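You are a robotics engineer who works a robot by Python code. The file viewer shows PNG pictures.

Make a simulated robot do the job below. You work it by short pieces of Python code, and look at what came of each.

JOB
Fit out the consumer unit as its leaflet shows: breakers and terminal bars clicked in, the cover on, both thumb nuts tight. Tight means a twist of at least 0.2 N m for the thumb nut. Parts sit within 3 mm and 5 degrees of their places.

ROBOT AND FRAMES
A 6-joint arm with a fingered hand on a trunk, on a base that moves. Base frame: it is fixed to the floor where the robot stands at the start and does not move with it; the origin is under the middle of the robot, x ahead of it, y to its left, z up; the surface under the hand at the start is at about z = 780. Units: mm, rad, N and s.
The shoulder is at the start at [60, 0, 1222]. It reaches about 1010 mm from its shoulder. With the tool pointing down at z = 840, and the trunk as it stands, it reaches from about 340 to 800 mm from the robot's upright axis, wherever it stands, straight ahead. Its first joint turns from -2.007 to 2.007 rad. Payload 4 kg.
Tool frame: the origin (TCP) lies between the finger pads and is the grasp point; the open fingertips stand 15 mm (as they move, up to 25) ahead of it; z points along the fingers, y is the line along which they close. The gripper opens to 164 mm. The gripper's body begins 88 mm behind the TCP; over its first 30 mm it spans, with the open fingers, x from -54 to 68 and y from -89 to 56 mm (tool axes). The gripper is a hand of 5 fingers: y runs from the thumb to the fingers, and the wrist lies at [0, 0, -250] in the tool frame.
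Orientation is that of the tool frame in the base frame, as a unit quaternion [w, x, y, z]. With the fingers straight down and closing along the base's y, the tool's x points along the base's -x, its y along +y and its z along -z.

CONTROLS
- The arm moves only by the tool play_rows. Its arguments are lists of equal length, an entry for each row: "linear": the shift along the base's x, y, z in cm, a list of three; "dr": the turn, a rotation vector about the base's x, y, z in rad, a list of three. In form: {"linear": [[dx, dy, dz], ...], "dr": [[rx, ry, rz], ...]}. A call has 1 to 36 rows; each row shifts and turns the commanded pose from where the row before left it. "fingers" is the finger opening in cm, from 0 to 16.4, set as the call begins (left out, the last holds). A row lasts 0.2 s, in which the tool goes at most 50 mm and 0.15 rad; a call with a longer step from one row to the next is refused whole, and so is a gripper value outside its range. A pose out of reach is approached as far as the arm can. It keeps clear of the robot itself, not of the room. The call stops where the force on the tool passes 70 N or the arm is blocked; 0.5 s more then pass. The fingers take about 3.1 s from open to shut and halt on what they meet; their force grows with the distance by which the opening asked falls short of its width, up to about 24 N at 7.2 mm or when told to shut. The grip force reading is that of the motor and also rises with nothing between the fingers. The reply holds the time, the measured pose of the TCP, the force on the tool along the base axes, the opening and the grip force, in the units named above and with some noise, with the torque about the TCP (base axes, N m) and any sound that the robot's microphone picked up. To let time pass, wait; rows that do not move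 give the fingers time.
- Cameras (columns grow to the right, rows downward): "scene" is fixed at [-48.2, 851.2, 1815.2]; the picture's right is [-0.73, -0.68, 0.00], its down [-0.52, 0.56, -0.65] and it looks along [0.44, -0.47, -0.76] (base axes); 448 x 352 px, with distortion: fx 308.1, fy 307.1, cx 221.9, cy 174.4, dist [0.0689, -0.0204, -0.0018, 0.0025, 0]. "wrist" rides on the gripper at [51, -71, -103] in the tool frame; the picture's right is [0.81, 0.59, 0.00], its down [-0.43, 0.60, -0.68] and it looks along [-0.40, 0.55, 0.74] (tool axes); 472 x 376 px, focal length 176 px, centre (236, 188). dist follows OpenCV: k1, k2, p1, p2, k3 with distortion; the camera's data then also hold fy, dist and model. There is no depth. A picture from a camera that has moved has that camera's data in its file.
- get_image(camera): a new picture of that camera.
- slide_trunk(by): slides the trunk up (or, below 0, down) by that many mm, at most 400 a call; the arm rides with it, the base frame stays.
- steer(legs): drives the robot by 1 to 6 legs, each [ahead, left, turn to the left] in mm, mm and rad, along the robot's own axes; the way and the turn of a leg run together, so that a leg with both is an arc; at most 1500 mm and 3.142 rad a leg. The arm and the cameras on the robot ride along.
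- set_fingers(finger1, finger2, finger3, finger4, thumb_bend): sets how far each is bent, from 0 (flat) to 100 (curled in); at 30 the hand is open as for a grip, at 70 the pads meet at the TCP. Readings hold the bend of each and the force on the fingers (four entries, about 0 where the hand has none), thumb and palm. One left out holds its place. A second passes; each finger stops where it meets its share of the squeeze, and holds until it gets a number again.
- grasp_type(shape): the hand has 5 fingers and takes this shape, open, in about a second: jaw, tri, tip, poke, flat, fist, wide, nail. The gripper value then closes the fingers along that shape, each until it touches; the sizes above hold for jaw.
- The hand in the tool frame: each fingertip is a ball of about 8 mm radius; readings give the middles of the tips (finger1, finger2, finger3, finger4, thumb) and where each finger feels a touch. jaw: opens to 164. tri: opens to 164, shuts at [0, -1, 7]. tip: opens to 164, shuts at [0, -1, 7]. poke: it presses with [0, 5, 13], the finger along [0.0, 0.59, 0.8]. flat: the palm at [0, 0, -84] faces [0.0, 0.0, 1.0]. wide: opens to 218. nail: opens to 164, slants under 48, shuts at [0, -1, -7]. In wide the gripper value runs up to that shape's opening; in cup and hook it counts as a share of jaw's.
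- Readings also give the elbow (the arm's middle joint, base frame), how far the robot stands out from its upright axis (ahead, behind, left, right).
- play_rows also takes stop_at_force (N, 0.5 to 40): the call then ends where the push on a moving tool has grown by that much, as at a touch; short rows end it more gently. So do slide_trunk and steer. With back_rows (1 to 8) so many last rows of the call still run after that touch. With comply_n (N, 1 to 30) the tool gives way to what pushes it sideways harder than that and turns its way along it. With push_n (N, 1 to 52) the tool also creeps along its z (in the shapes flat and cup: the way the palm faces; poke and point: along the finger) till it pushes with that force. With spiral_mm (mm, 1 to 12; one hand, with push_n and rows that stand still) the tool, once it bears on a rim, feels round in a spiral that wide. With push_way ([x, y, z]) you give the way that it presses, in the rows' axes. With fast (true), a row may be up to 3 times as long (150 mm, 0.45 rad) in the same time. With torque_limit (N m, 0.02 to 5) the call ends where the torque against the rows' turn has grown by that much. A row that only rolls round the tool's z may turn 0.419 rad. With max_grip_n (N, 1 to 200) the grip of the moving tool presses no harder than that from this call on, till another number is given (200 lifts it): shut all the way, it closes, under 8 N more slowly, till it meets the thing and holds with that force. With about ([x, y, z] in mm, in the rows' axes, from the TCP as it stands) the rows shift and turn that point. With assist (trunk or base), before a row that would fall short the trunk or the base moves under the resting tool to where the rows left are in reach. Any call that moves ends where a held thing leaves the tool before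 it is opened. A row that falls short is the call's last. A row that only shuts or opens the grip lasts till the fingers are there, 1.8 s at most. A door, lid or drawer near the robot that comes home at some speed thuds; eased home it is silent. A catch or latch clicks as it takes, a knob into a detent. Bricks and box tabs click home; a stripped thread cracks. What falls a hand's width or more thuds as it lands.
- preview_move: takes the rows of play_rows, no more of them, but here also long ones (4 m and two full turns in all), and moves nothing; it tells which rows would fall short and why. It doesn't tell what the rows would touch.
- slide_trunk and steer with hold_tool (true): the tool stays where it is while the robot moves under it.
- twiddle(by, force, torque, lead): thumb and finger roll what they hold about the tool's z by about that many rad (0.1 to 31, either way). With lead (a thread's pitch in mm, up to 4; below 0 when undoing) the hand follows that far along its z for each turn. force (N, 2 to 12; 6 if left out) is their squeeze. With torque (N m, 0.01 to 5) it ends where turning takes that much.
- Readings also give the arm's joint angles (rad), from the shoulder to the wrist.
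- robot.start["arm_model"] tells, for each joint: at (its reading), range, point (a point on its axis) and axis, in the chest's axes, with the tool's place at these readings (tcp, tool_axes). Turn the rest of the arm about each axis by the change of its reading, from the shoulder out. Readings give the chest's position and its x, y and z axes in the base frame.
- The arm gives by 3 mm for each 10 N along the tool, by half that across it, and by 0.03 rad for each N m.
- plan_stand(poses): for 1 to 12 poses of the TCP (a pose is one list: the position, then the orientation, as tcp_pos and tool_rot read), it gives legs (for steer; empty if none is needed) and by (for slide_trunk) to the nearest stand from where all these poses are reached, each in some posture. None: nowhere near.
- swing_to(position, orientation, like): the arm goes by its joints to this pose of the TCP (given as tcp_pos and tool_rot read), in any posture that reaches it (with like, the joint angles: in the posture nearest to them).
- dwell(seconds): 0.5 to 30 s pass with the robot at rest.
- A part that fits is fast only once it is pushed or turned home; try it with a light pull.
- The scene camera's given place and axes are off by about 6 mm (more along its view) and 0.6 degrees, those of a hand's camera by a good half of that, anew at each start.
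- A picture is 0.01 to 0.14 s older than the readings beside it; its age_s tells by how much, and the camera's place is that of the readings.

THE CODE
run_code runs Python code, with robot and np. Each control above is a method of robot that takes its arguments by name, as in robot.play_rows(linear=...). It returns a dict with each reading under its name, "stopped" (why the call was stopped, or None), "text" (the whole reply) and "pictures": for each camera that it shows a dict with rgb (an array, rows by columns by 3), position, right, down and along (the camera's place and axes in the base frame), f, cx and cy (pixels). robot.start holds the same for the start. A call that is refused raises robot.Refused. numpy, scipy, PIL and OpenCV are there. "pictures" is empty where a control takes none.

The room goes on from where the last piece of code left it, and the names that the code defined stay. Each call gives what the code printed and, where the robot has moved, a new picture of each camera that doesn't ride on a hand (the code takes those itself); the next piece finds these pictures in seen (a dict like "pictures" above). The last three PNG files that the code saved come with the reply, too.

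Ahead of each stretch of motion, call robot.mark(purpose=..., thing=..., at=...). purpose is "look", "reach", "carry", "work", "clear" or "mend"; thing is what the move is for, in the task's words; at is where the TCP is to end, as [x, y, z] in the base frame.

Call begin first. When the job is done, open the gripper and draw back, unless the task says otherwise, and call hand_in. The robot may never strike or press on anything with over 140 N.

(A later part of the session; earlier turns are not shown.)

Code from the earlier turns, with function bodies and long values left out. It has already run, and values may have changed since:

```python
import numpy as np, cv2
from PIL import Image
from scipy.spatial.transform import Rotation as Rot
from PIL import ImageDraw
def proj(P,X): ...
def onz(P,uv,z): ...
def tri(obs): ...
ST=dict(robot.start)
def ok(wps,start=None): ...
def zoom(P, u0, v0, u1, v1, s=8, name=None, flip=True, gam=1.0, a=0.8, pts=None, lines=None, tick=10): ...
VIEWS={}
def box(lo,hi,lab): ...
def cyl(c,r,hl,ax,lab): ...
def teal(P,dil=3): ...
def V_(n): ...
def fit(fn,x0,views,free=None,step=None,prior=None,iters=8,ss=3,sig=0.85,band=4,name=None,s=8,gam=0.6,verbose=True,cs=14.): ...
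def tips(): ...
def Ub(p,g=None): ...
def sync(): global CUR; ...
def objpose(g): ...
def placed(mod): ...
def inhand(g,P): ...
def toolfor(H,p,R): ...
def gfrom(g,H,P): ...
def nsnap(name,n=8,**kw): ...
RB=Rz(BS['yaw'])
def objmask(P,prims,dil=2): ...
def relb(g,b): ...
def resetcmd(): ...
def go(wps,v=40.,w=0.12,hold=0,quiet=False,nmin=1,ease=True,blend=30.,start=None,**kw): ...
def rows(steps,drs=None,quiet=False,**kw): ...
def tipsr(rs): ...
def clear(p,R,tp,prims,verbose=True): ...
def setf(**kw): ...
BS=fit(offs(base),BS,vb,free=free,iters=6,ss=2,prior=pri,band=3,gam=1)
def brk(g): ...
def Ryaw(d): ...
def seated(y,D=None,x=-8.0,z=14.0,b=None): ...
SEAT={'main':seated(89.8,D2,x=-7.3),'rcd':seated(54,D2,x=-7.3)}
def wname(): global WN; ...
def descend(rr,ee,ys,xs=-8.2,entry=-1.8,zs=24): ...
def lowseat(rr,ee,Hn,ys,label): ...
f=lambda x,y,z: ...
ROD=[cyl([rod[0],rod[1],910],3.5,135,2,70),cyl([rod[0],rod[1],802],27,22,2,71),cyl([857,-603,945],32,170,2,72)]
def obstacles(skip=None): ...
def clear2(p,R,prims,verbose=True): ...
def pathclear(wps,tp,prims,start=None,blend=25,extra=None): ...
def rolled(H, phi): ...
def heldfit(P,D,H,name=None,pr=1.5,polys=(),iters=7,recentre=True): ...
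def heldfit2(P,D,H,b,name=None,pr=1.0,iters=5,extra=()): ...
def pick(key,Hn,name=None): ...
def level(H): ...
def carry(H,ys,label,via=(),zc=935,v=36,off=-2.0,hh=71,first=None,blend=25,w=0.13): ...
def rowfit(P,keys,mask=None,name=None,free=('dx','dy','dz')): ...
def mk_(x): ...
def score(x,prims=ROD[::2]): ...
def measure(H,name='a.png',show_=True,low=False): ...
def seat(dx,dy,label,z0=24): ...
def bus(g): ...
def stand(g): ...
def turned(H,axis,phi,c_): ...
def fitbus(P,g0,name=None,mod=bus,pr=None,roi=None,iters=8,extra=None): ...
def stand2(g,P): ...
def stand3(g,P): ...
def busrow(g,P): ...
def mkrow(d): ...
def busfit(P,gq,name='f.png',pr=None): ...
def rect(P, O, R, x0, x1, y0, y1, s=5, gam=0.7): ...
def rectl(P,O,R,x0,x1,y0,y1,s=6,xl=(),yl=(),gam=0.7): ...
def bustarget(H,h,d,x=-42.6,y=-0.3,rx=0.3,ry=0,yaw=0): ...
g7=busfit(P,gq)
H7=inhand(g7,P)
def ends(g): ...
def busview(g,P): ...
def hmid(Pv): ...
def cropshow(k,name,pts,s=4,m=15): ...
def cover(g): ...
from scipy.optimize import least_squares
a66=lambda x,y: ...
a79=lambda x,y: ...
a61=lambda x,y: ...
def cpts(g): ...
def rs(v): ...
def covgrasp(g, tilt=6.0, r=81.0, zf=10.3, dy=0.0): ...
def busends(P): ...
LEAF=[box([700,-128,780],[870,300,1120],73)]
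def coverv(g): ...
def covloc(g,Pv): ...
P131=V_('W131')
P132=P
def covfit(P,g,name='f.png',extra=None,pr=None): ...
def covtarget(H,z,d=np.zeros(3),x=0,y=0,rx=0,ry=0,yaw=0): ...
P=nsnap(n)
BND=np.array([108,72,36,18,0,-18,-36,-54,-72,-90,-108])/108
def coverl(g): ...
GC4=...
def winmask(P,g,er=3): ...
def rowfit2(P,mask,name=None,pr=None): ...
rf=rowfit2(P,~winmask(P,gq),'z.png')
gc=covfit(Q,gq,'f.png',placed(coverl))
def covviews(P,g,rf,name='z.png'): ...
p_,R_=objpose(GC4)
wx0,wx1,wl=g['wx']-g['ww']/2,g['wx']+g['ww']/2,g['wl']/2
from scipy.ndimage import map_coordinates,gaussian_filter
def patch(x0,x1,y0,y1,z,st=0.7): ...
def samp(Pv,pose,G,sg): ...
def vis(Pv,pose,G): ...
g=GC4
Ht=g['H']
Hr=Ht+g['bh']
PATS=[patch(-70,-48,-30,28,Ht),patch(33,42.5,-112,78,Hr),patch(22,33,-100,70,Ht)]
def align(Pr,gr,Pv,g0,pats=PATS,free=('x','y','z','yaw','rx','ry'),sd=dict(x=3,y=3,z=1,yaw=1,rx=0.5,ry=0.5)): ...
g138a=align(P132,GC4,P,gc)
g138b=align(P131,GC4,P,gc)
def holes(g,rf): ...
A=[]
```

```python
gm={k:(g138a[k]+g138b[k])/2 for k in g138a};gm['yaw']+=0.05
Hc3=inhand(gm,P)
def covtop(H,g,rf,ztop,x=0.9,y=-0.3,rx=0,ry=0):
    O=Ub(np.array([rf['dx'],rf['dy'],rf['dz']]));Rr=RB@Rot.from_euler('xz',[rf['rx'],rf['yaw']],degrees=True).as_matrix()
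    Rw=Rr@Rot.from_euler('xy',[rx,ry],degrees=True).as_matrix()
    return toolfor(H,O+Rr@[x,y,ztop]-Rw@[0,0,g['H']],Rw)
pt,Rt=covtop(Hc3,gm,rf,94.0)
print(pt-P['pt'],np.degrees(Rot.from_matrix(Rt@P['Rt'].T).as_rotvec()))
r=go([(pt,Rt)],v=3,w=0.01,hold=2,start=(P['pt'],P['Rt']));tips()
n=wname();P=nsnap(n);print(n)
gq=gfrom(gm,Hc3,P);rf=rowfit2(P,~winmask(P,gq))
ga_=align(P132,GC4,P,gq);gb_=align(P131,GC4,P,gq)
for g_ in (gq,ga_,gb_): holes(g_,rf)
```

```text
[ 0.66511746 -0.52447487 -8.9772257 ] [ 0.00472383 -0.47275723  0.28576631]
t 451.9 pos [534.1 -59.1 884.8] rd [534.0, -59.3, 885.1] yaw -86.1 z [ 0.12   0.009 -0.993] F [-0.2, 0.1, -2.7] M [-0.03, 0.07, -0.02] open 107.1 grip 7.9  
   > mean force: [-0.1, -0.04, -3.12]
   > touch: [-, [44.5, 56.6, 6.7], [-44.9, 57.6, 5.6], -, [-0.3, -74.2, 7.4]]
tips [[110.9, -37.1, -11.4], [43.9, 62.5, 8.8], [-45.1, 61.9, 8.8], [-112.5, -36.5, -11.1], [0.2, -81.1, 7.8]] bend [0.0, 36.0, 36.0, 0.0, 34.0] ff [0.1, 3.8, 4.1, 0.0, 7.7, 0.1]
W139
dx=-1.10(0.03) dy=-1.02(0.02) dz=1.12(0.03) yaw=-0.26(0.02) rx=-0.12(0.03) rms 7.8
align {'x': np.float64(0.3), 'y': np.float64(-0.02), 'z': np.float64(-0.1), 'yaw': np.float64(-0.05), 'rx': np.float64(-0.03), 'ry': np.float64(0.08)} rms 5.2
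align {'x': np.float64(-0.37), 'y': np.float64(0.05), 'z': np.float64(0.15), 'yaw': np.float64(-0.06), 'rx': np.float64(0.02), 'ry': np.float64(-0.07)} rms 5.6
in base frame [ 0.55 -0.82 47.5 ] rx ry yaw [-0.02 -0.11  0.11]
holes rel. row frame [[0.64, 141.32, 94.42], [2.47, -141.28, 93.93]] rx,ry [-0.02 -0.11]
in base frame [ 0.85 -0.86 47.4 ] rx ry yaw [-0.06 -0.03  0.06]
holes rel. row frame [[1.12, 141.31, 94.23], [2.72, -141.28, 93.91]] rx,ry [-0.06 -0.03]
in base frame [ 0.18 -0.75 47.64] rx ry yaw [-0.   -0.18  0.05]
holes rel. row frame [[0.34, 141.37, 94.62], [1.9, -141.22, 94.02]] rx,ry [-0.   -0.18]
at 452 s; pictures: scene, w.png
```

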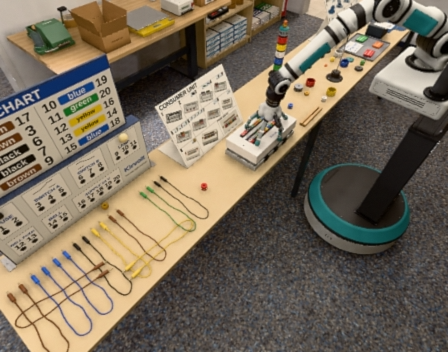

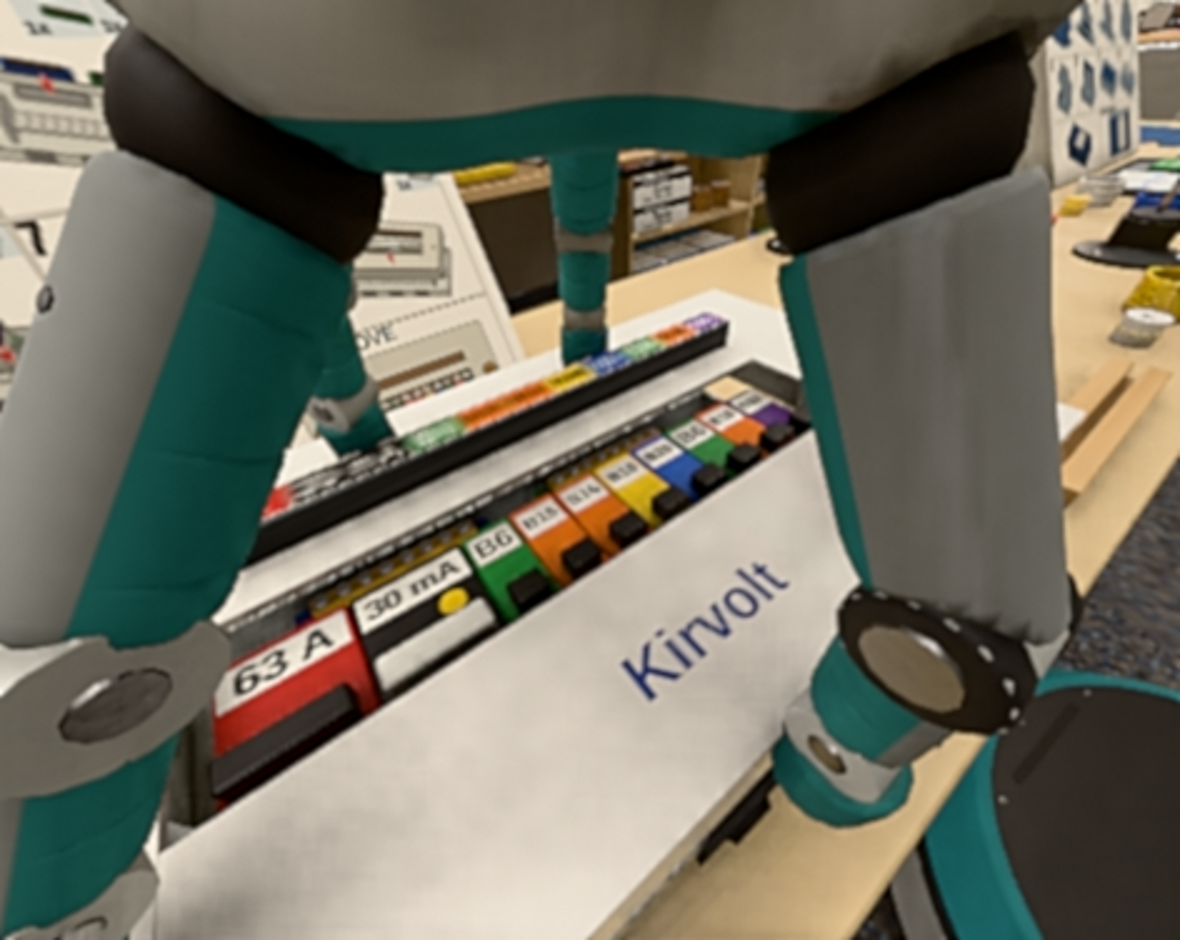

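```python
sh=RB@np.array([-0.6,-0.3,0])
r=rows([sh*0.6+[0,0,-0.7],sh*0.4+[0,0,-0.7],[0,0,-0.6]]+[[0,0,-1.5]]*4+[[0,0,-2]]*6+[[0,0,0]],[[0,0,np.radians(-0.16)],[0,0,np.radians(-0.1)]]+[[0,0,0]]*12,stop_at_force=3);tips()
n=wname();P=nsnap(n);print(n)
gq=gfrom(gm,Hc3,P);rf=rowfit2(P,~winmask(P,gq))
ga_=align(P132,GC4,P,gq);gb_=align(P131,GC4,P,gq)
for g_ in (gq,ga_,gb_): holes(g_,rf)
```

```text
t 454.9 pos [533.4 -58.3 865.4] rd [533.0, -58.3, 865.6] yaw -86.1 z [ 0.12   0.01  -0.993] F [-0.7, -0.5, 1.0] M [-0.05, 0.0, -0.05] open 107.1 grip 7.9  
   > touch: [-, [45.4, 58.0, 6.2], [-45.1, 58.3, 7.0], -, [0.6, -76.2, 6.1]]
tips [[110.9, -37.1, -11.4], [43.9, 62.5, 8.8], [-43.9, 61.6, 9.7], [-112.5, -36.5, -11.1], [0.2, -81.1, 7.8]] bend [0.0, 36.0, 36.0, 0.0, 34.0] ff [0.0, 4.2, 4.9, 0.1, 7.3, 0.1]
W140
dx=-1.57(0.03) dy=-0.12(0.01) dz=1.16(0.03) yaw=-0.11(0.02) rx=0.27(0.03) rms 7.0
align {'x': np.float64(0.42), 'y': np.float64(-0.15), 'z': np.float64(-0.04), 'yaw': np.float64(-0.07), 'rx': np.float64(-0.15), 'ry': np.float64(0.03)} rms 5.4
align {'x': np.float64(-0.35), 'y': np.float64(-0.03), 'z': np.float64(0.27), 'yaw': np.float64(-0.1), 'rx': np.float64(-0.07), 'ry': np.float64(-0.06)} rms 5.7
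in base frame [-0.14  0.04 28.06] rx ry yaw [ 0.03 -0.09  0.08]
holes rel. row frame [[0.86, 141.78, 74.1], [1.83, -140.81, 75.29]] rx,ry [ 0.03 -0.09]
in base frame [ 0.26 -0.14 28.02] rx ry yaw [-0.12 -0.06  0.02]
holes rel. row frame [[1.47, 141.73, 73.68], [2.1, -140.86, 75.63]] rx,ry [-0.12 -0.06]
in base frame [-0.5   0.03 28.33] rx ry yaw [-0.04 -0.15 -0.02]
holes rel. row frame [[0.71, 141.84, 74.2], [1.18, -140.76, 75.74]] rx,ry [-0.04 -0.15]
at 455 s; pictures: scene, w.png
```

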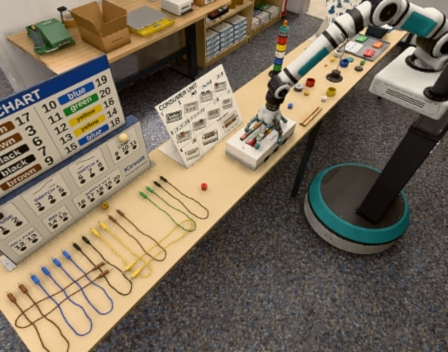

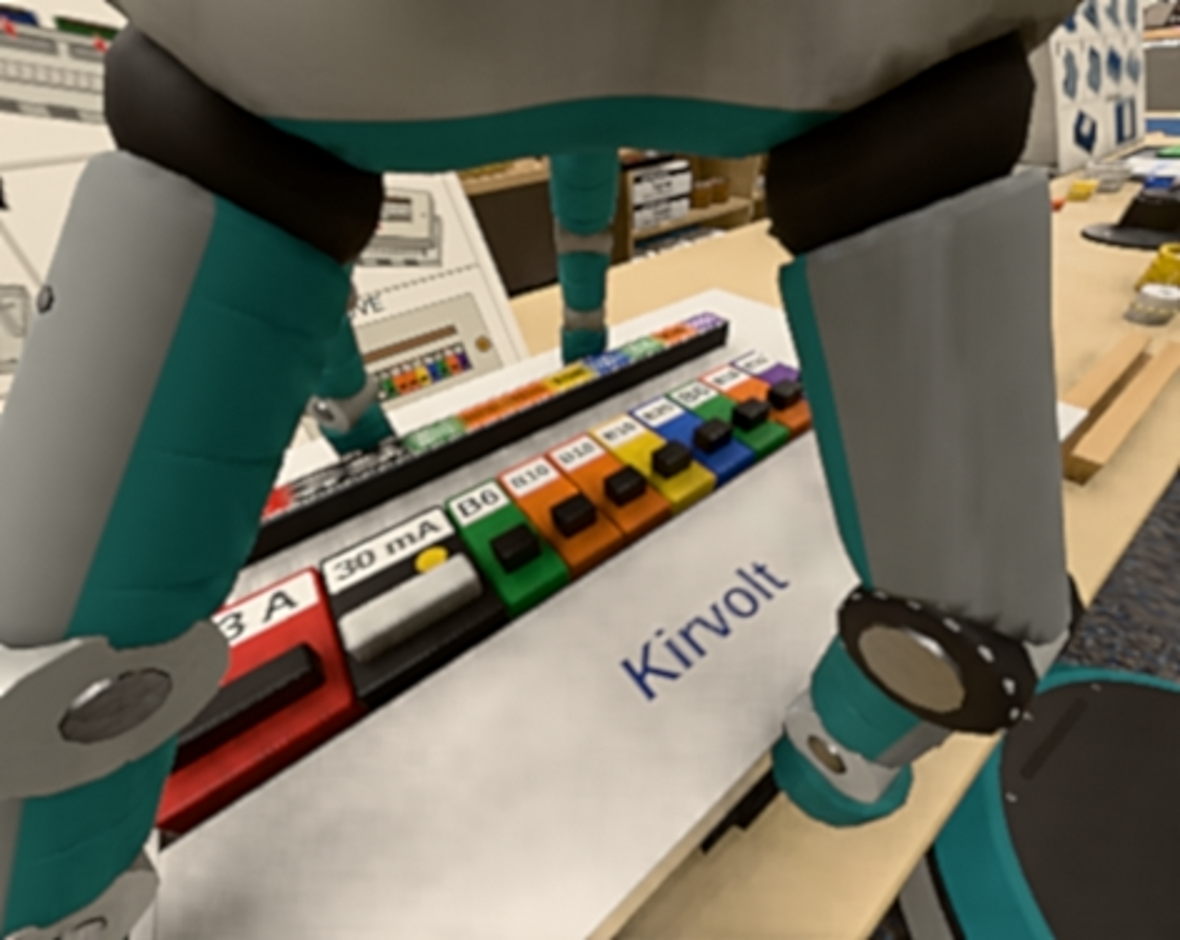

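```python
robot.mark(purpose='work',thing='cover',at=[533,-58,864])
r=rows([[0,0,0]]*4,push_n=6,push_way=[0,0,-1]);tips()
n=wname();P=nsnap(n,show_=False);print(n)
gq=gfrom(gm,Hc3,P);rf=rowfit2(P,~winmask(P,gq))
ga_=align(P132,GC4,P,gq)
for g_ in (gq,ga_): holes(g_,rf)
nut=np.array([620,-535,786.]);res_=[]
for k,Pv in VIEWS.items():
    Pv=V_(k);dep=(nut-Pv['position'])@np.array(Pv['along']);u,v=proj(Pv,nut)
    if dep>20 and 8<u<464 and 8<v<368 and not cv2.dilate(Pv['hand'].astype(np.uint8),np.ones((5,5),np.uint8))[int(v),int(u)]: res_.append((int(dep),int(np.linalg.norm(nut-Pv['position'])),k,int(u),int(v)))
res_.sort();print(res_[:14])
ims=[np.array(zoom(V_(k),u-18,v-18,u+18,v+18,9.5,gam=0.9)) for _,_,k,u,v in res_[:8]]
Image.fromarray(np.vstack([np.hstack(ims[:4]),np.hstack(ims[4:8])])).save('z.png')
```

```text
t 455.9 pos [533.3 -58.3 865.2] rd [532.9, -58.3, 865.4] yaw -86.1 z [ 0.122  0.01  -0.992] F [1.6, -0.2, 2.1] M [-0.03, -0.03, -0.01] open 107.1 grip 8.6  
   > mean force: [1.08, 0.41, 2.31]
   > touch: [-, [44.9, 57.6, 7.2], [-45.6, 59.4, 9.7], -, [-0.3, -75.5, 6.0]]
tips [[110.9, -37.1, -11.4], [43.9, 62.5, 8.8], [-43.6, 62.5, 8.8], [-112.5, -36.5, -11.1], [0.2, -81.1, 7.8]] bend [0.0, 36.0, 36.0, 0.0, 34.0] ff [0.1, 4.9, 5.8, 0.0, 7.3, 0.1]
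W141
dx=-1.46(0.03) dy=-0.12(0.01) dz=1.06(0.03) yaw=-0.18(0.02) rx=0.27(0.03) rms 7.0
align {'x': np.float64(0.5), 'y': np.float64(-0.21), 'z': np.float64(0.09), 'yaw': np.float64(-0.07), 'rx': np.float64(-0.19), 'ry': np.float64(0.1)} rms 5.1
in base frame [-0.16  0.03 27.91] rx ry yaw [ 0.02 -0.2   0.08]
holes rel. row frame [[0.49, 141.78, 74.04], [1.79, -140.81, 75.25]] rx,ry [ 0.02 -0.2 ]
in base frame [ 0.33 -0.21 28.  ] rx ry yaw [-0.17 -0.1   0.01]
holes rel. row frame [[1.23, 141.71, 73.65], [2.19, -140.88, 75.81]] rx,ry [-0.17 -0.1 ]
[(216, 225, 'W72', 185, 193), (238, 289, 'W118', 354, 210), (253, 307, 'W105', 352, 215), (301, 471, 'W104', 27, 224), (312, 491, 'W33', 37, 265), (313, 492, 'W32', 38, 265), (314, 491, 'W34', 39, 265), (317, 495, 'W31', 38, 261), (317, 521, 'W86', 10, 232), (330, 487, 'W103', 45, 207), (355, 498, 'W102', 63, 203), (357, 603, 'W40', 17, 285), (358, 542, 'W85', 37, 206), (363, 555, 'W80', 33, 210)]
at 456 s; pictures: scene, z.png
```

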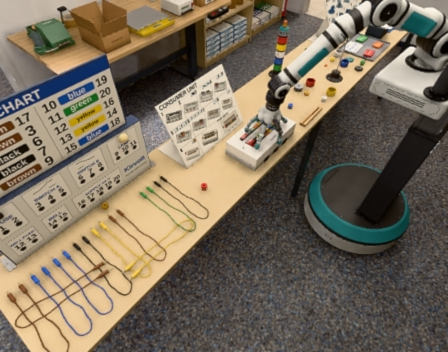

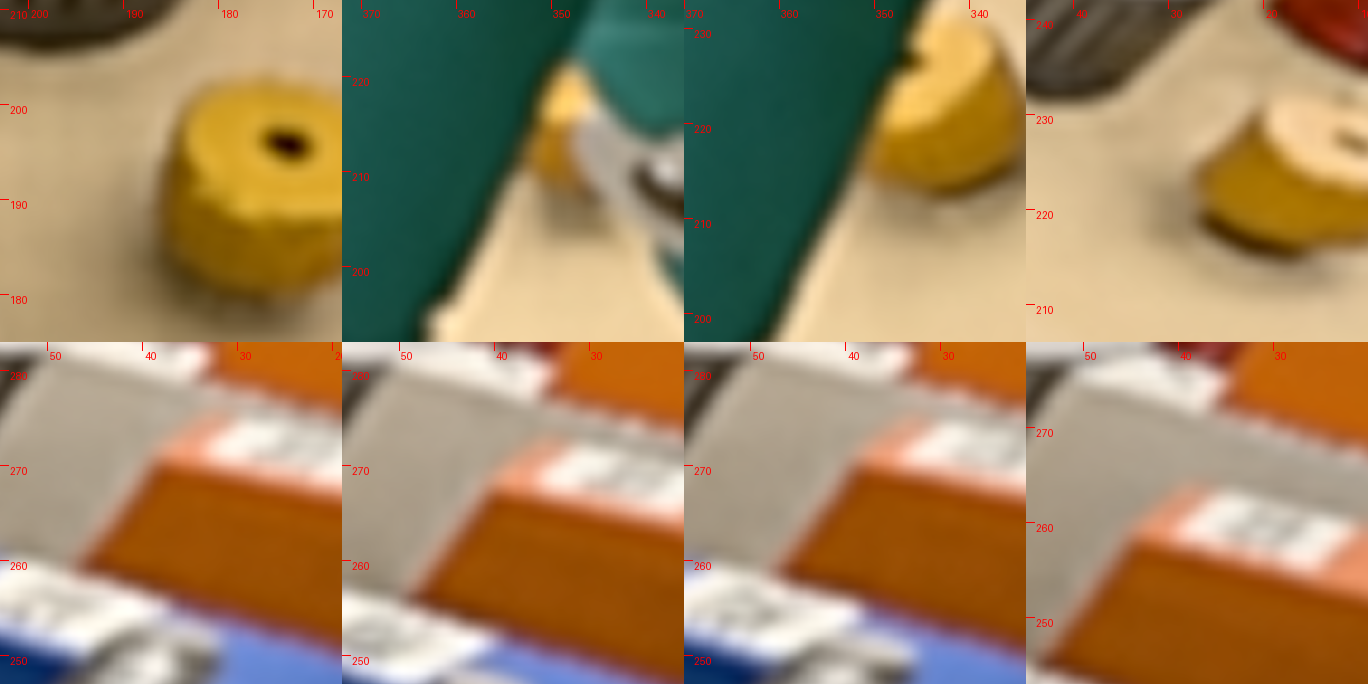

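```python
hp=tri([(V_('W72'),(172.7,195.7)),(V_('W105'),(346.5,226.3)),(V_('W104'),(11,227.3))]) if False else None
from scipy.optimize import least_squares
obsn=[('W72',(172.7,195.7)),('W105',(346.5,226.5)),('W104',(10.8,227.3))]
so=least_squares(lambda x:np.concatenate([proj(V_(k),x)-np.array(uv) for k,uv in obsn]),[610,-545,800]);print(so.x,so.fun)
nut=so.x-[0,0,8]
ks=['W72','W71','W73','W104','W103','W102','W121','W130']
ims=[]
for k in ks:
    Pv=V_(k);u,v=proj(Pv,nut);ims.append(np.array(zoom(Pv,int(u)-20,int(v)-20,int(u)+20,int(v)+20,8.5,gam=0.9)))
Image.fromarray(np.vstack([np.hstack(ims[:4]),np.hstack(ims[4:8])])).save('z.png')
```

```text
[ 606.89128804 -538.61140748  799.68297504] [-0.02340032  0.33045094  0.48161078 -0.55471591 -0.51018934 -0.68344297]
at 456 s; pictures: z.png
```

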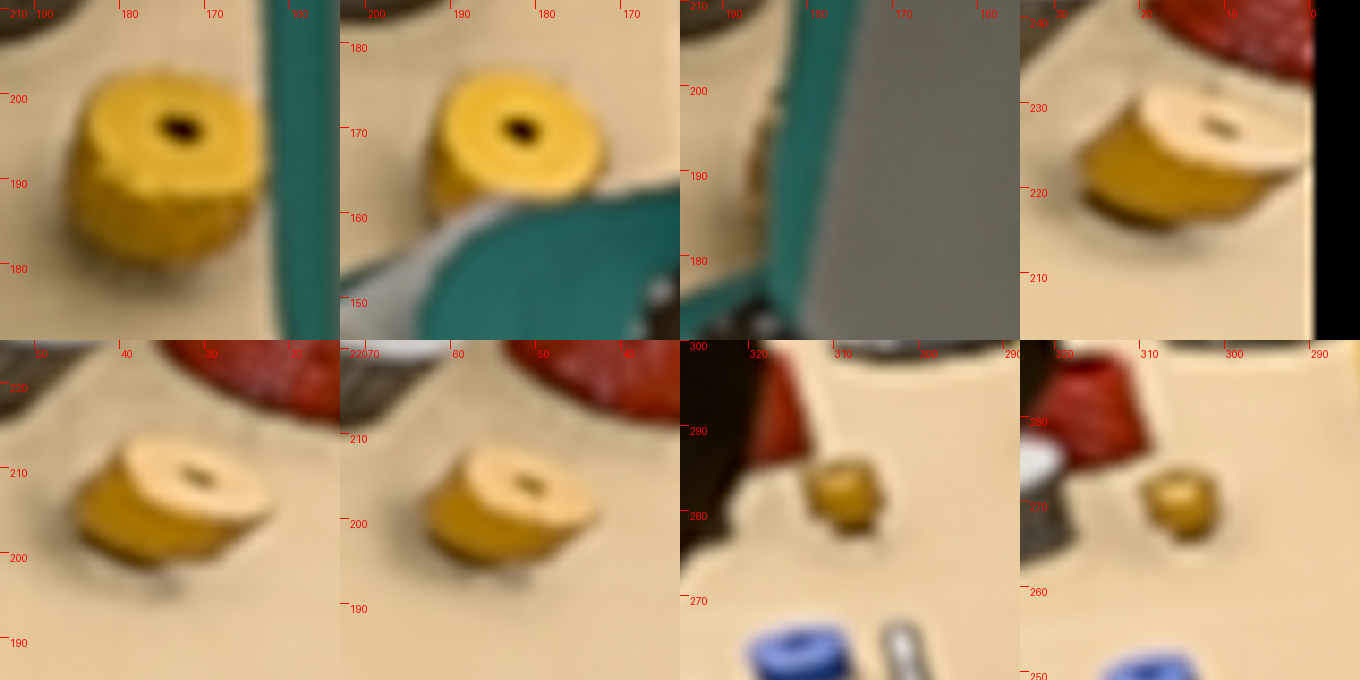

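```python
def nutm(g):
    return [cyl([0,0,(g['h']+g['hc'])/2],g['r'],(g['h']-g['hc'])/2,2,1),cyl([0,0,g['hc']/2],g['rc'],g['hc']/2,2,2),cyl([0,0,g['h']],g['rh'],0.05,2,3)]
GN=dict(x=606.9,y=-538.6,z=780.4,yaw=0,rx=0,ry=0,r=12.5,h=19,hc=6,rc=7,rh=2.5)
vs=['W72','W71','W104','W103','W102','W121']
def nutf(g,P):
    k=P['name'];return placed(nutm)(dict(g,x=g['x']+g['dx'+k],y=g['y']+g['dy'+k]),P)
g_=dict(GN,**{a+k:0 for k in vs for a in('dx','dy')})
g_=fit(nutf,g_,[(V_(k),None) for k in vs],free=['x','y','r','h','hc','rc','rh']+[a+k for k in vs for a in('dx','dy')],prior={a+k:0.7 for k in vs for a in('dx','dy')},iters=8,ss=3,name='f.png',gam=0.9)
GN.update({k:g_[k] for k in GN})
Image.open('f.png').resize((700,Image.open('f.png').size[1]//2)).save('f.png')
```

```text
x=607.16(0.31) y=-539.33(0.35) r=12.70(0.11) h=18.54(0.11) hc=6.91(0.22) rc=13.23(0.14) rh=3.03(0.17) dxW72=-0.17(0.33) dyW72=0.56(0.34) dxW71=0.41(0.49) dyW71=0.07(0.57) dxW104=0.62(0.33) dyW104=-0.48(0.36) dxW103=-0.31(0.33) dyW103=-0.30(0.35) dxW102=-0.20(0.34) dyW102=0.77(0.37) dxW121=-0.35(0.43) dyW121=-0.63(0.55) rms 6.1
at 456 s; pictures: f.png
```

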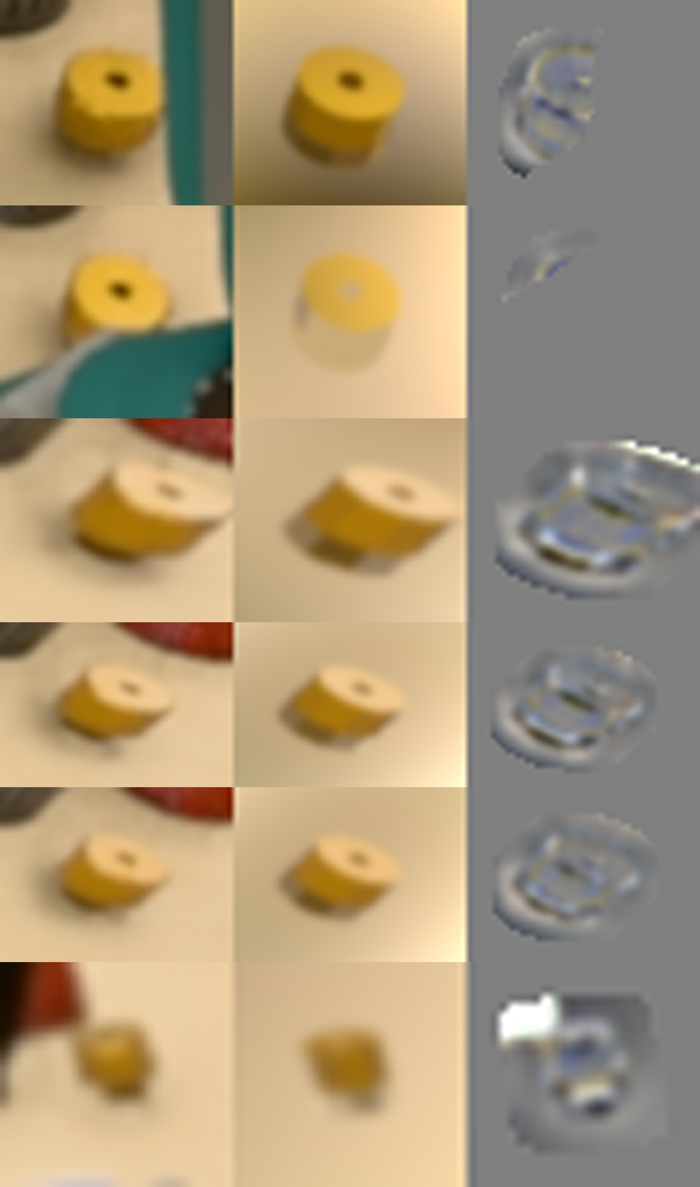

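```python
GN.update(rc=7.5,hc=6.5,rh=2.8)
A=[]
for k in ('W102','W85','W105','W131'):
    im=Image.fromarray(rect(V_(k),np.array([0,0,792.]),np.eye(3),440,790,-730,-360,s=1.9,gam=0.9));dd=ImageDraw.Draw(im,'RGBA')
    T=lambda x,y:((-360-y)*1.9,(790-x)*1.9)
    for x in range(450,790,50): dd.line([T(x,-360),T(x,-730)],fill=(0,255,0,70));dd.text(T(x,-362),str(x),fill=(255,0,0,255))
    for y in range(-700,-360,50): dd.line([T(440,y),T(790,y)],fill=(0,255,0,70));dd.text(T(788,y),str(y),fill=(255,0,0,255))
    for r_ in (86,127): dd.ellipse([*T(607+r_,-539+r_),*T(607-r_,-539-r_)],outline=(0,0,255,200))
    A.append(np.array(im))
Image.fromarray(np.vstack([np.hstack(A[:2]),np.hstack(A[2:])])).save('z.png')
```

```text
at 456 s; pictures: z.png
```

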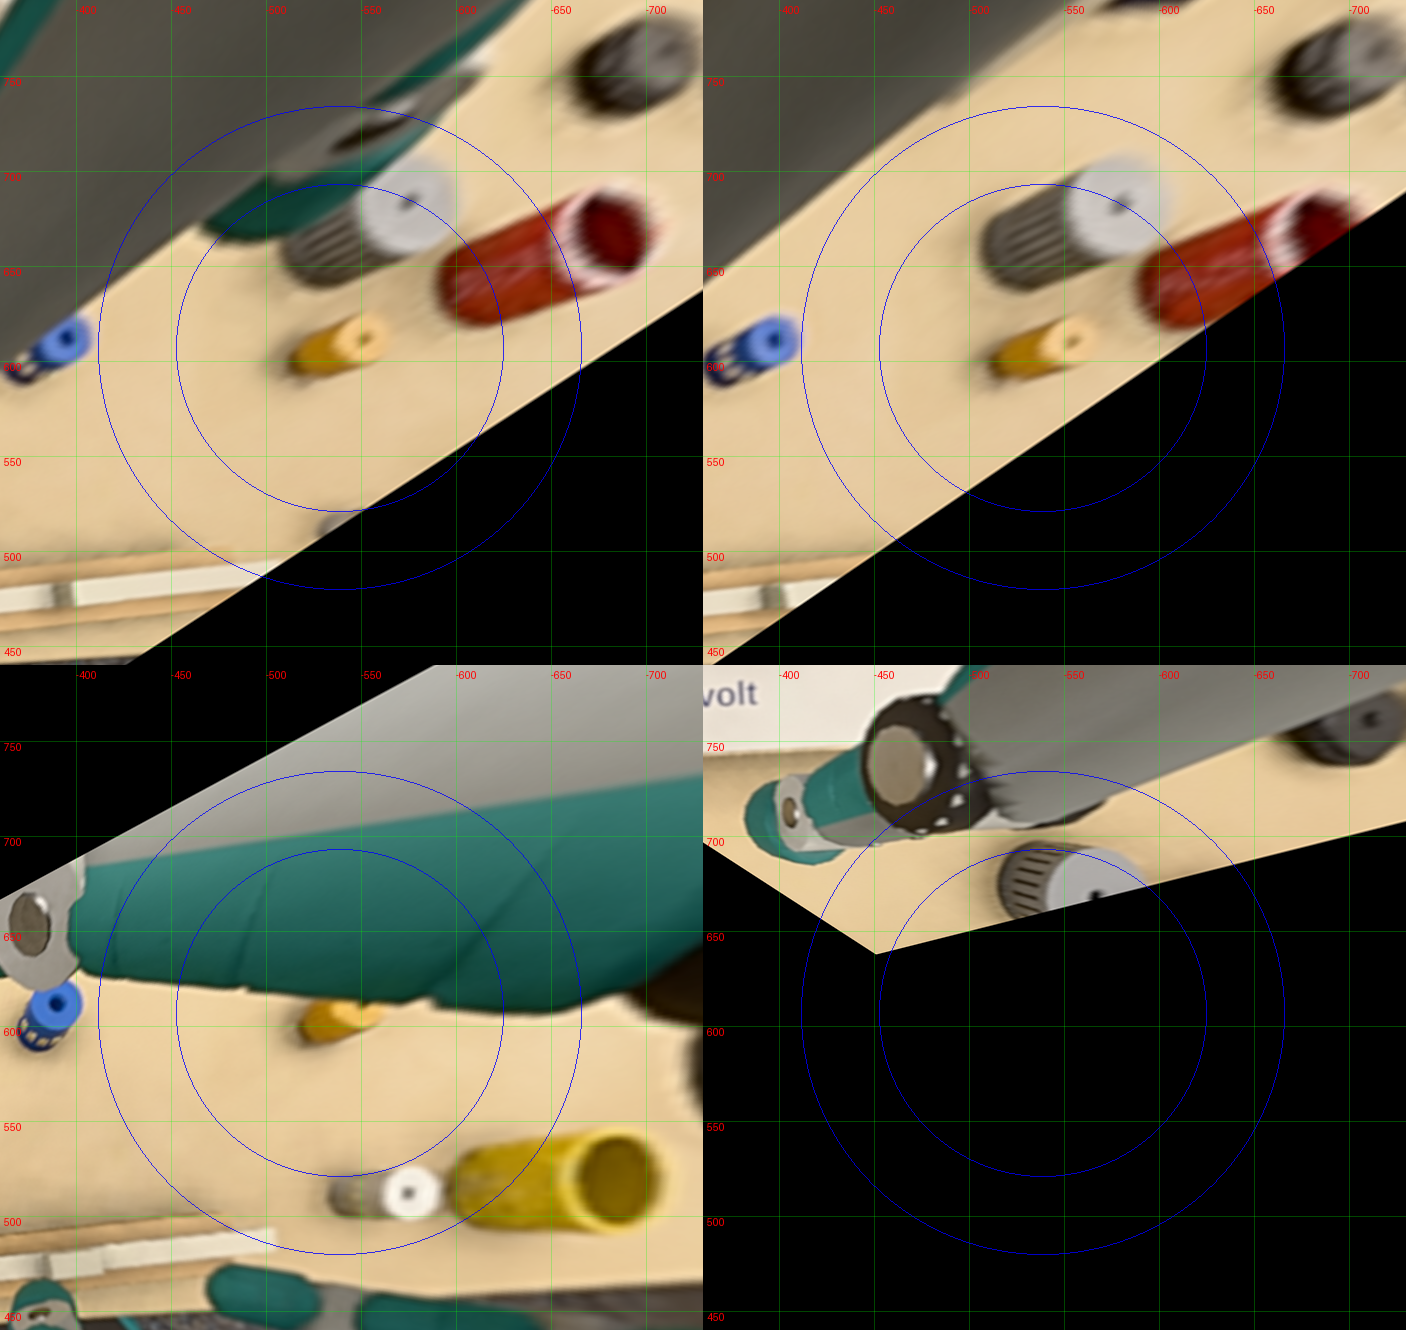

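```python
def pr_(k,px_,py_,col,row): 
    X=np.array([790-(py_-row*665)/1.9,-360-(px_-col*703)/1.9,792.]);return (V_(k),proj(V_(k),X))
tb,e=tri([pr_('W102',409,201,0,0),pr_('W85',1121,204,1,0),pr_('W131',1097,897,1,1)]);print('buzzer top',tb,e)
def ontop(o,z): return onz(o[0],o[1],z)
for z in (800,805,810,815,820,825):
    print(z,'red',ontop(pr_('W102',607,235,0,0),z).round(),'white',ontop(pr_('W105',409,1193,0,1),z).round(),'yellow',ontop(pr_('W105',612,1180,0,1),z).round())
NB=[cyl([tb[0],tb[1],(780+tb[2])/2],26,(tb[2]-780)/2,2,80),cyl([646,-628,803],24,23,2,81),cyl([511,-557,793],13,13,2,82),cyl([518,-637,803],24,23,2,83),cyl([606,-386,793],14,13,2,84),box([465,-495,780],[505,-305,796],85)]
pn=np.array([607.0,-539.3,800.5])
for yaw in range(-130,-60,6):
    print(yaw,end=' ');clear(pn,Ryaw(yaw),tipsr([95,24.5,24.5,95,24.5]),NB)
```

```text
buzzer top [ 671.40457754 -552.52798991  804.32780604] [array([-0.6, -0.2]), array([0.8, 0.1]), array([-0.4,  0. ])]
800 red [ 659. -661.  800.] white [ 511. -562.  800.] yellow [ 518. -664.  800.]
805 red [ 655. -649.  805.] white [ 511. -554.  805.] yellow [ 517. -653.  805.]
810 red [ 650. -637.  810.] white [ 510. -546.  810.] yellow [ 517. -642.  810.]
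815 red [ 646. -626.  815.] white [ 510. -538.  815.] yellow [ 516. -630.  815.]
820 red [ 641. -614.  820.] white [ 510. -530.  820.] yellow [ 515. -619.  820.]
825 red [ 637. -602.  825.] white [ 509. -522.  825.] yellow [ 515. -608.  825.]
-130 f1 52.8(lab84 link0) | f2 -2.3(lab80 link0) | f3 17.8(lab81 link1) | f4 14.5(lab82 link0) | th 54.1(lab80 link0)
-124 f1 45.7(lab84 link0) | f2 -1.2(lab80 link0) | f3 16.7(lab81 link1) | f4 9.7(lab83 link0) | th 53.7(lab82 link1)
-118 f1 40.3(lab84 link0) | f2 0.6(lab80 link0) | f3 16.5(lab81 link1) | f4 5.8(lab83 link0) | th 49.8(lab82 link1)
-112 f1 37.0(lab84 link0) | f2 3.0(lab80 link0) | f3 14.2(lab80 link0) | f4 5.4(lab83 link0) | th 46.2(lab82 link1)
-106 f1 36.4(lab84 link0) | f2 5.8(lab80 link0) | f3 10.7(lab80 link0) | f4 8.6(lab83 link0) | th 42.8(lab82 link1)
-100 f1 38.5(lab84 link0) | f2 9.1(lab80 link0) | f3 7.3(lab80 link0) | f4 14.5(lab83 link0) | th 40.0(lab82 link1)
-94 f1 43.0(lab84 link0) | f2 12.6(lab80 link0) | f3 4.2(lab80 link0) | f4 22.3(lab83 link0) | th 37.8(lab82 link1)
-88 f1 49.4(lab84 link0) | f2 16.2(lab80 link0) | f3 1.7(lab80 link0) | f4 29.9(lab81 link1) | th 36.2(lab82 link1)
-82 f1 52.4(lab85 link0) | f2 19.8(lab80 link0) | f3 -0.4(lab80 link0) | f4 21.1(lab81 link1) | th 35.5(lab82 link1)
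-76 f1 43.7(lab85 link0) | f2 23.3(lab80 link0) | f3 -1.9(lab80 link0) | f4 12.0(lab81 link1) | th 35.5(lab82 link1)
-70 f1 35.5(lab85 link0) | f2 26.6(lab80 link0) | f3 -2.7(lab80 link0) | f4 2.9(lab81 link0) | th 36.4(lab82 link1)
-64 f1 28.0(lab85 link0) | f2 29.4(lab80 link0) | f3 -2.8(lab80 link0) | f4 -6.4(lab81 link0) | th 38.1(lab82 link1)
at 456 s; pictures: none, as the robot has not moved
```

```python
robot.mark(purpose='clear',thing='cover',at=[533,-62,905])
setf(finger2=26,finger3=26,thumb_bend=26)
pc,Rc_=sync();resetcmd()
CS=seated(0,GC4,x=0.3,z=27.6)
ob=placed(cover)(CS,None)+NB+ROD+LEAF+sum([placed(brk)(SEAT[k],None) for k in SEAT],[])+[cyl(Ub([0,s_*141.3,82]),3,8,2,14) for s_ in(1,-1)]
if max(ST['finger forces'])<1.5:
    r=rows([[0,0,8],[0,0,16],[0,-2,18]]);tips()
    pc,Rc_=sync()
    wps=[(pc+[5,-40,18],None),(np.array([595,-470,900.]),Ryaw(-99)),(pn+[0,0,52],Ryaw(-101))]
    print(pathclear(wps,tipsr([118,90,90,118,90]),ob),pathclear(wps,tipsr([118,25,25,118,25]),ob),ok(wps))
n=wname();P=nsnap(n);print(n)
```

```text
t 457.2 pos [533.4 -58.9 863.4] rd [533.4, -59.2, 863.1] yaw -86.0 z [ 0.123  0.008 -0.992] F [-0.4, -0.4, -0.7] M [0.0, 0.0, 0.01] open 112.4 grip 0.0  
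   > mean force: [-0.63, 0.03, 1.77]
tips [[110.9, -37.1, -11.4], [51.9, 72.9, 7.3], [-51.7, 74.2, 7.0], [-112.5, -36.5, -11.1], [-0.2, -95.3, 4.0]] bend [0.0, 30.0, 29.0, 0.0, 31.0] ff [0.0, 0.1, 0.0, 0.0, 0.0, 0.1]
t 458.2 pos [534.1 -61.3 904.7] rd [533.3, -60.9, 904.7] yaw -86.1 z [ 0.122  0.01  -0.992] F [0.4, 1.0, -0.1] M [0.01, 0.06, 0.03] open 112.4 grip 0.1  
tips [[110.9, -37.1, -11.4], [56.0, 76.9, 4.1], [-56.1, 77.4, 4.0], [-112.5, -36.5, -11.1], [-0.2, -95.3, 4.0]] bend [0.0, 26.0, 26.0, 0.0, 27.0] ff [0.0, 0.1, 0.0, 0.1, 0.0, 0.0]
worst fingers at [ 607. -539.  852.] f1 53.6(lab84 link0) | f2 41.8(lab80 link0) | f3 13.1(lab81 link0) | f4 29.4(lab83 link0) | th 37.6(lab82 link0)
worst body at [534. -64. 906.] {'cam': (np.float64(126.9), 1), 'palm': (np.float64(81.9), 3), 'wrist': (np.float64(137.1), 73)}
worst fingers at [534. -64. 906.] f1 43.8(lab3 link0) | f2 31.9(lab2 link0) | f3 31.8(lab2 link0) | f4 44.3(lab3 link0) | th 23.9(lab3 link0)
worst body at [534. -64. 906.] {'cam': (np.float64(126.9), 1), 'palm': (np.float64(81.9), 3), 'wrist': (np.float64(137.1), 73)}
13.1 23.9 True
W142
at 458 s; pictures: scene, w.png
```

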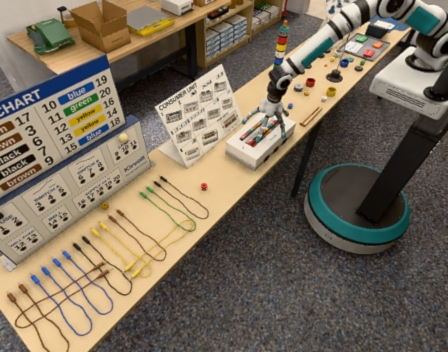

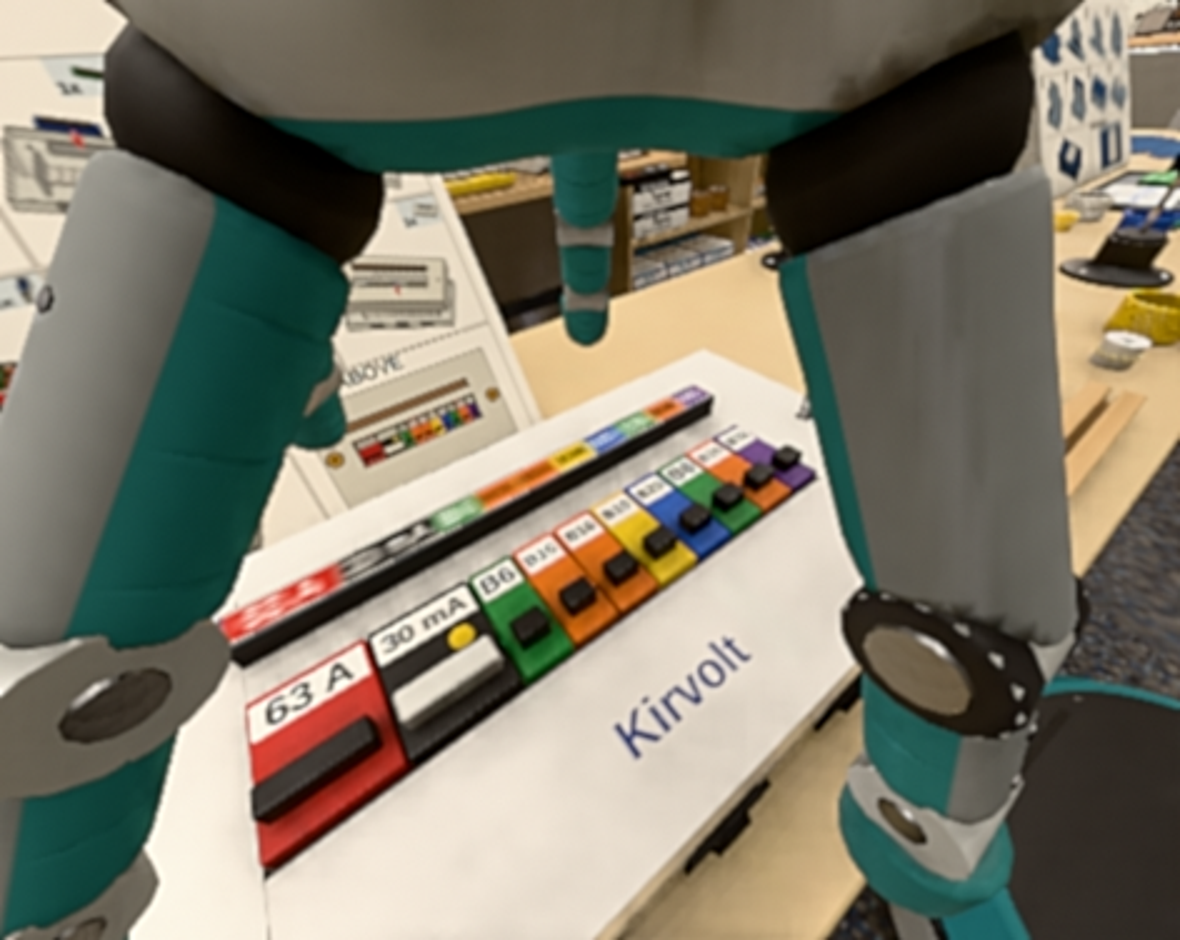

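```python
robot.mark(purpose='reach',thing='thumb nut',at=pn.round().tolist())
r=go(wps,v=36,w=0.1,hold=2,fingers=3.3,max_grip_n=10);tips()
n=wname();P=nsnap(n);print(n)
gn=fit(placed(nutm),GN,[(P,None)],free=['x','y','r','rh'],iters=7,ss=3,name='f.png',gam=0.9)
```

```text
t 462.1 pos [ 605.7 -539.6  852.2] rd [606.0, -539.4, 852.5] yaw -101.3 z [-0.002  0.002 -1.   ] F [-0.2, 0.1, -0.4] M [-0.01, -0.01, -0.01] open 31.7 grip 0.1  
   > mean force: [-0.05, -0.29, -0.07]
tips [[111.5, -35.6, -11.5], [14.2, 19.1, 6.4], [-14.3, 19.2, 6.1], [-112.1, -36.2, -10.2], [-0.2, -23.7, 7.5]] bend [0.0, 63.0, 62.0, 0.0, 62.0] ff [0.0, 0.1, 0.0, 0.0, 0.0, 0.0]
W143
x=606.53(0.08) y=-539.07(0.09) r=12.55(0.10) rh=3.04(0.13) rms 5.8
at 462 s; pictures: scene, w.png, f.png
```

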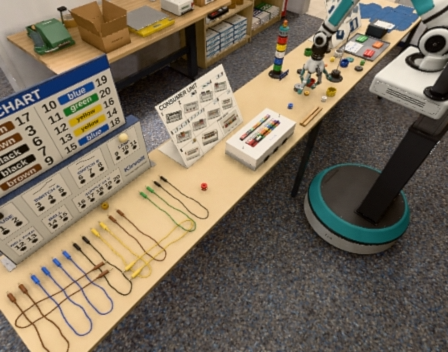

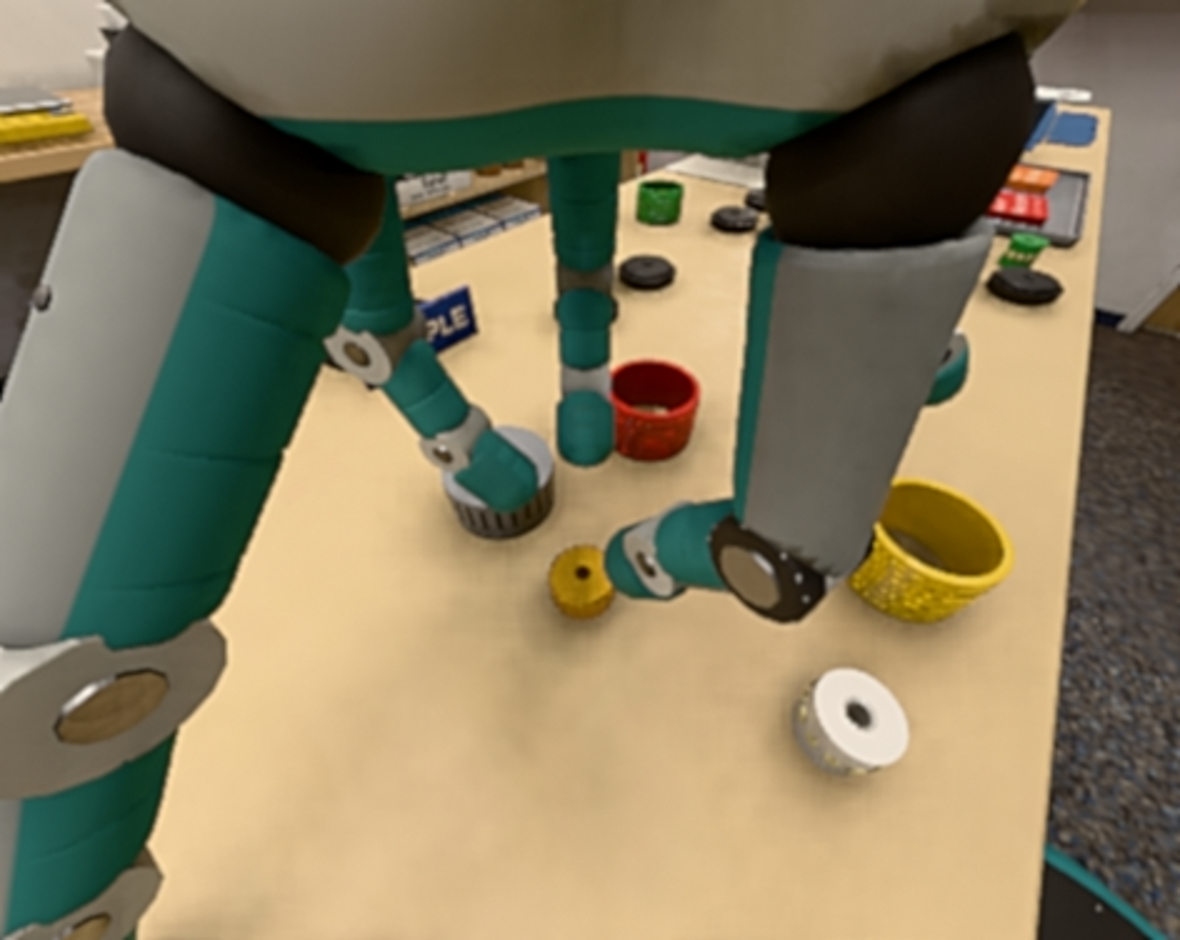

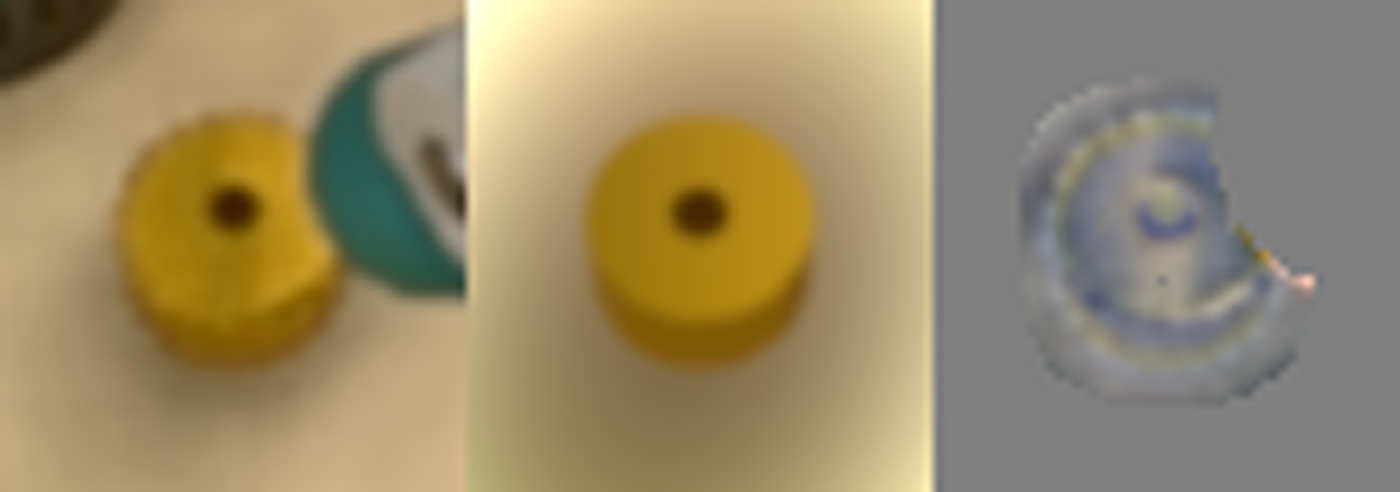

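```python
pn=np.array([gn['x'],gn['y'],799.8]);Rn=Ryaw(-101)
r=go([(pn+[0,0,17],Rn)],v=14,w=0.03)
pc,Rc_=sync();dd=pn-pc;dxy=dd*[1,1,0]
r=rows([dxy+[0,0,dd[2]/4]]+[[0,0,dd[2]/4]]*3+[[0,0,0]],stop_at_force=3);tips()
n=wname();P=nsnap(n,show_=False)
g_=fit(placed(nutm),gn,[(P,None)],free=['x','y'],iters=6,ss=3,gam=0.9);print(inhand(g_,P)[0].round(2))
if not r['stopped'] and np.hypot(*inhand(g_,P)[0][:2])<2:
    r=rows([[0,0,0]]*6,fingers=0,max_grip_n=10);tips()
n=wname();P=nsnap(n);print(n)
```

```text
t 463.5 pos [ 606.1 -539.1  816.6] rd [606.0, -537.9, 817.0] yaw -101.3 z [-0.001  0.003 -1.   ] F [0.4, -0.4, -0.4] M [-0.04, 0.02, 0.0] open 31.8 grip 0.1  
t 464.7 pos [ 607.  -538.3  799.7] rd [606.6, -538.1, 799.4] yaw -101.2 z [-0.002  0.004 -1.   ] F [-0.4, 0.7, 0.1] M [0.0, -0.02, -0.01] open 31.8 grip 0.0  
tips [[112.9, -36.6, -10.9], [14.0, 19.7, 6.8], [-14.4, 20.2, 7.3], [-112.7, -35.8, -11.2], [-0.2, -23.7, 7.5]] bend [0.0, 62.0, 62.0, 0.0, 62.0] ff [0.1, 0.0, 0.0, 0.1, 0.0, 0.1]
x=607.33(0.06) y=-539.43(0.07) rms 5.4
[-1.1   0.61 19.3 ]
t 467.0 pos [ 607.2 -538.3  799.9] rd [606.8, -538.1, 799.6] yaw -101.2 z [-0.001  0.004 -1.   ] F [1.1, 0.7, 0.2] M [0.0, -0.02, 0.0] open 21.3 grip 9.9  
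   > mean force: [0.1, -0.04, 0.35]
   > touch: [-, [6.6, 10.1, 5.4], [-7.8, 10.9, 6.3], -, [-0.9, -11.8, 5.7]]
tips [[97.1, -31.6, 3.1], [11.1, 15.3, 6.3], [-11.3, 15.5, 5.7], [-89.8, -29.8, 4.2], [-0.4, -16.9, 5.9]] bend [20.0, 65.0, 65.0, 26.0, 65.0] ff [0.0, 5.4, 5.6, 0.0, 9.0, 0.1]
W145
at 467 s; pictures: scene, w.png
```

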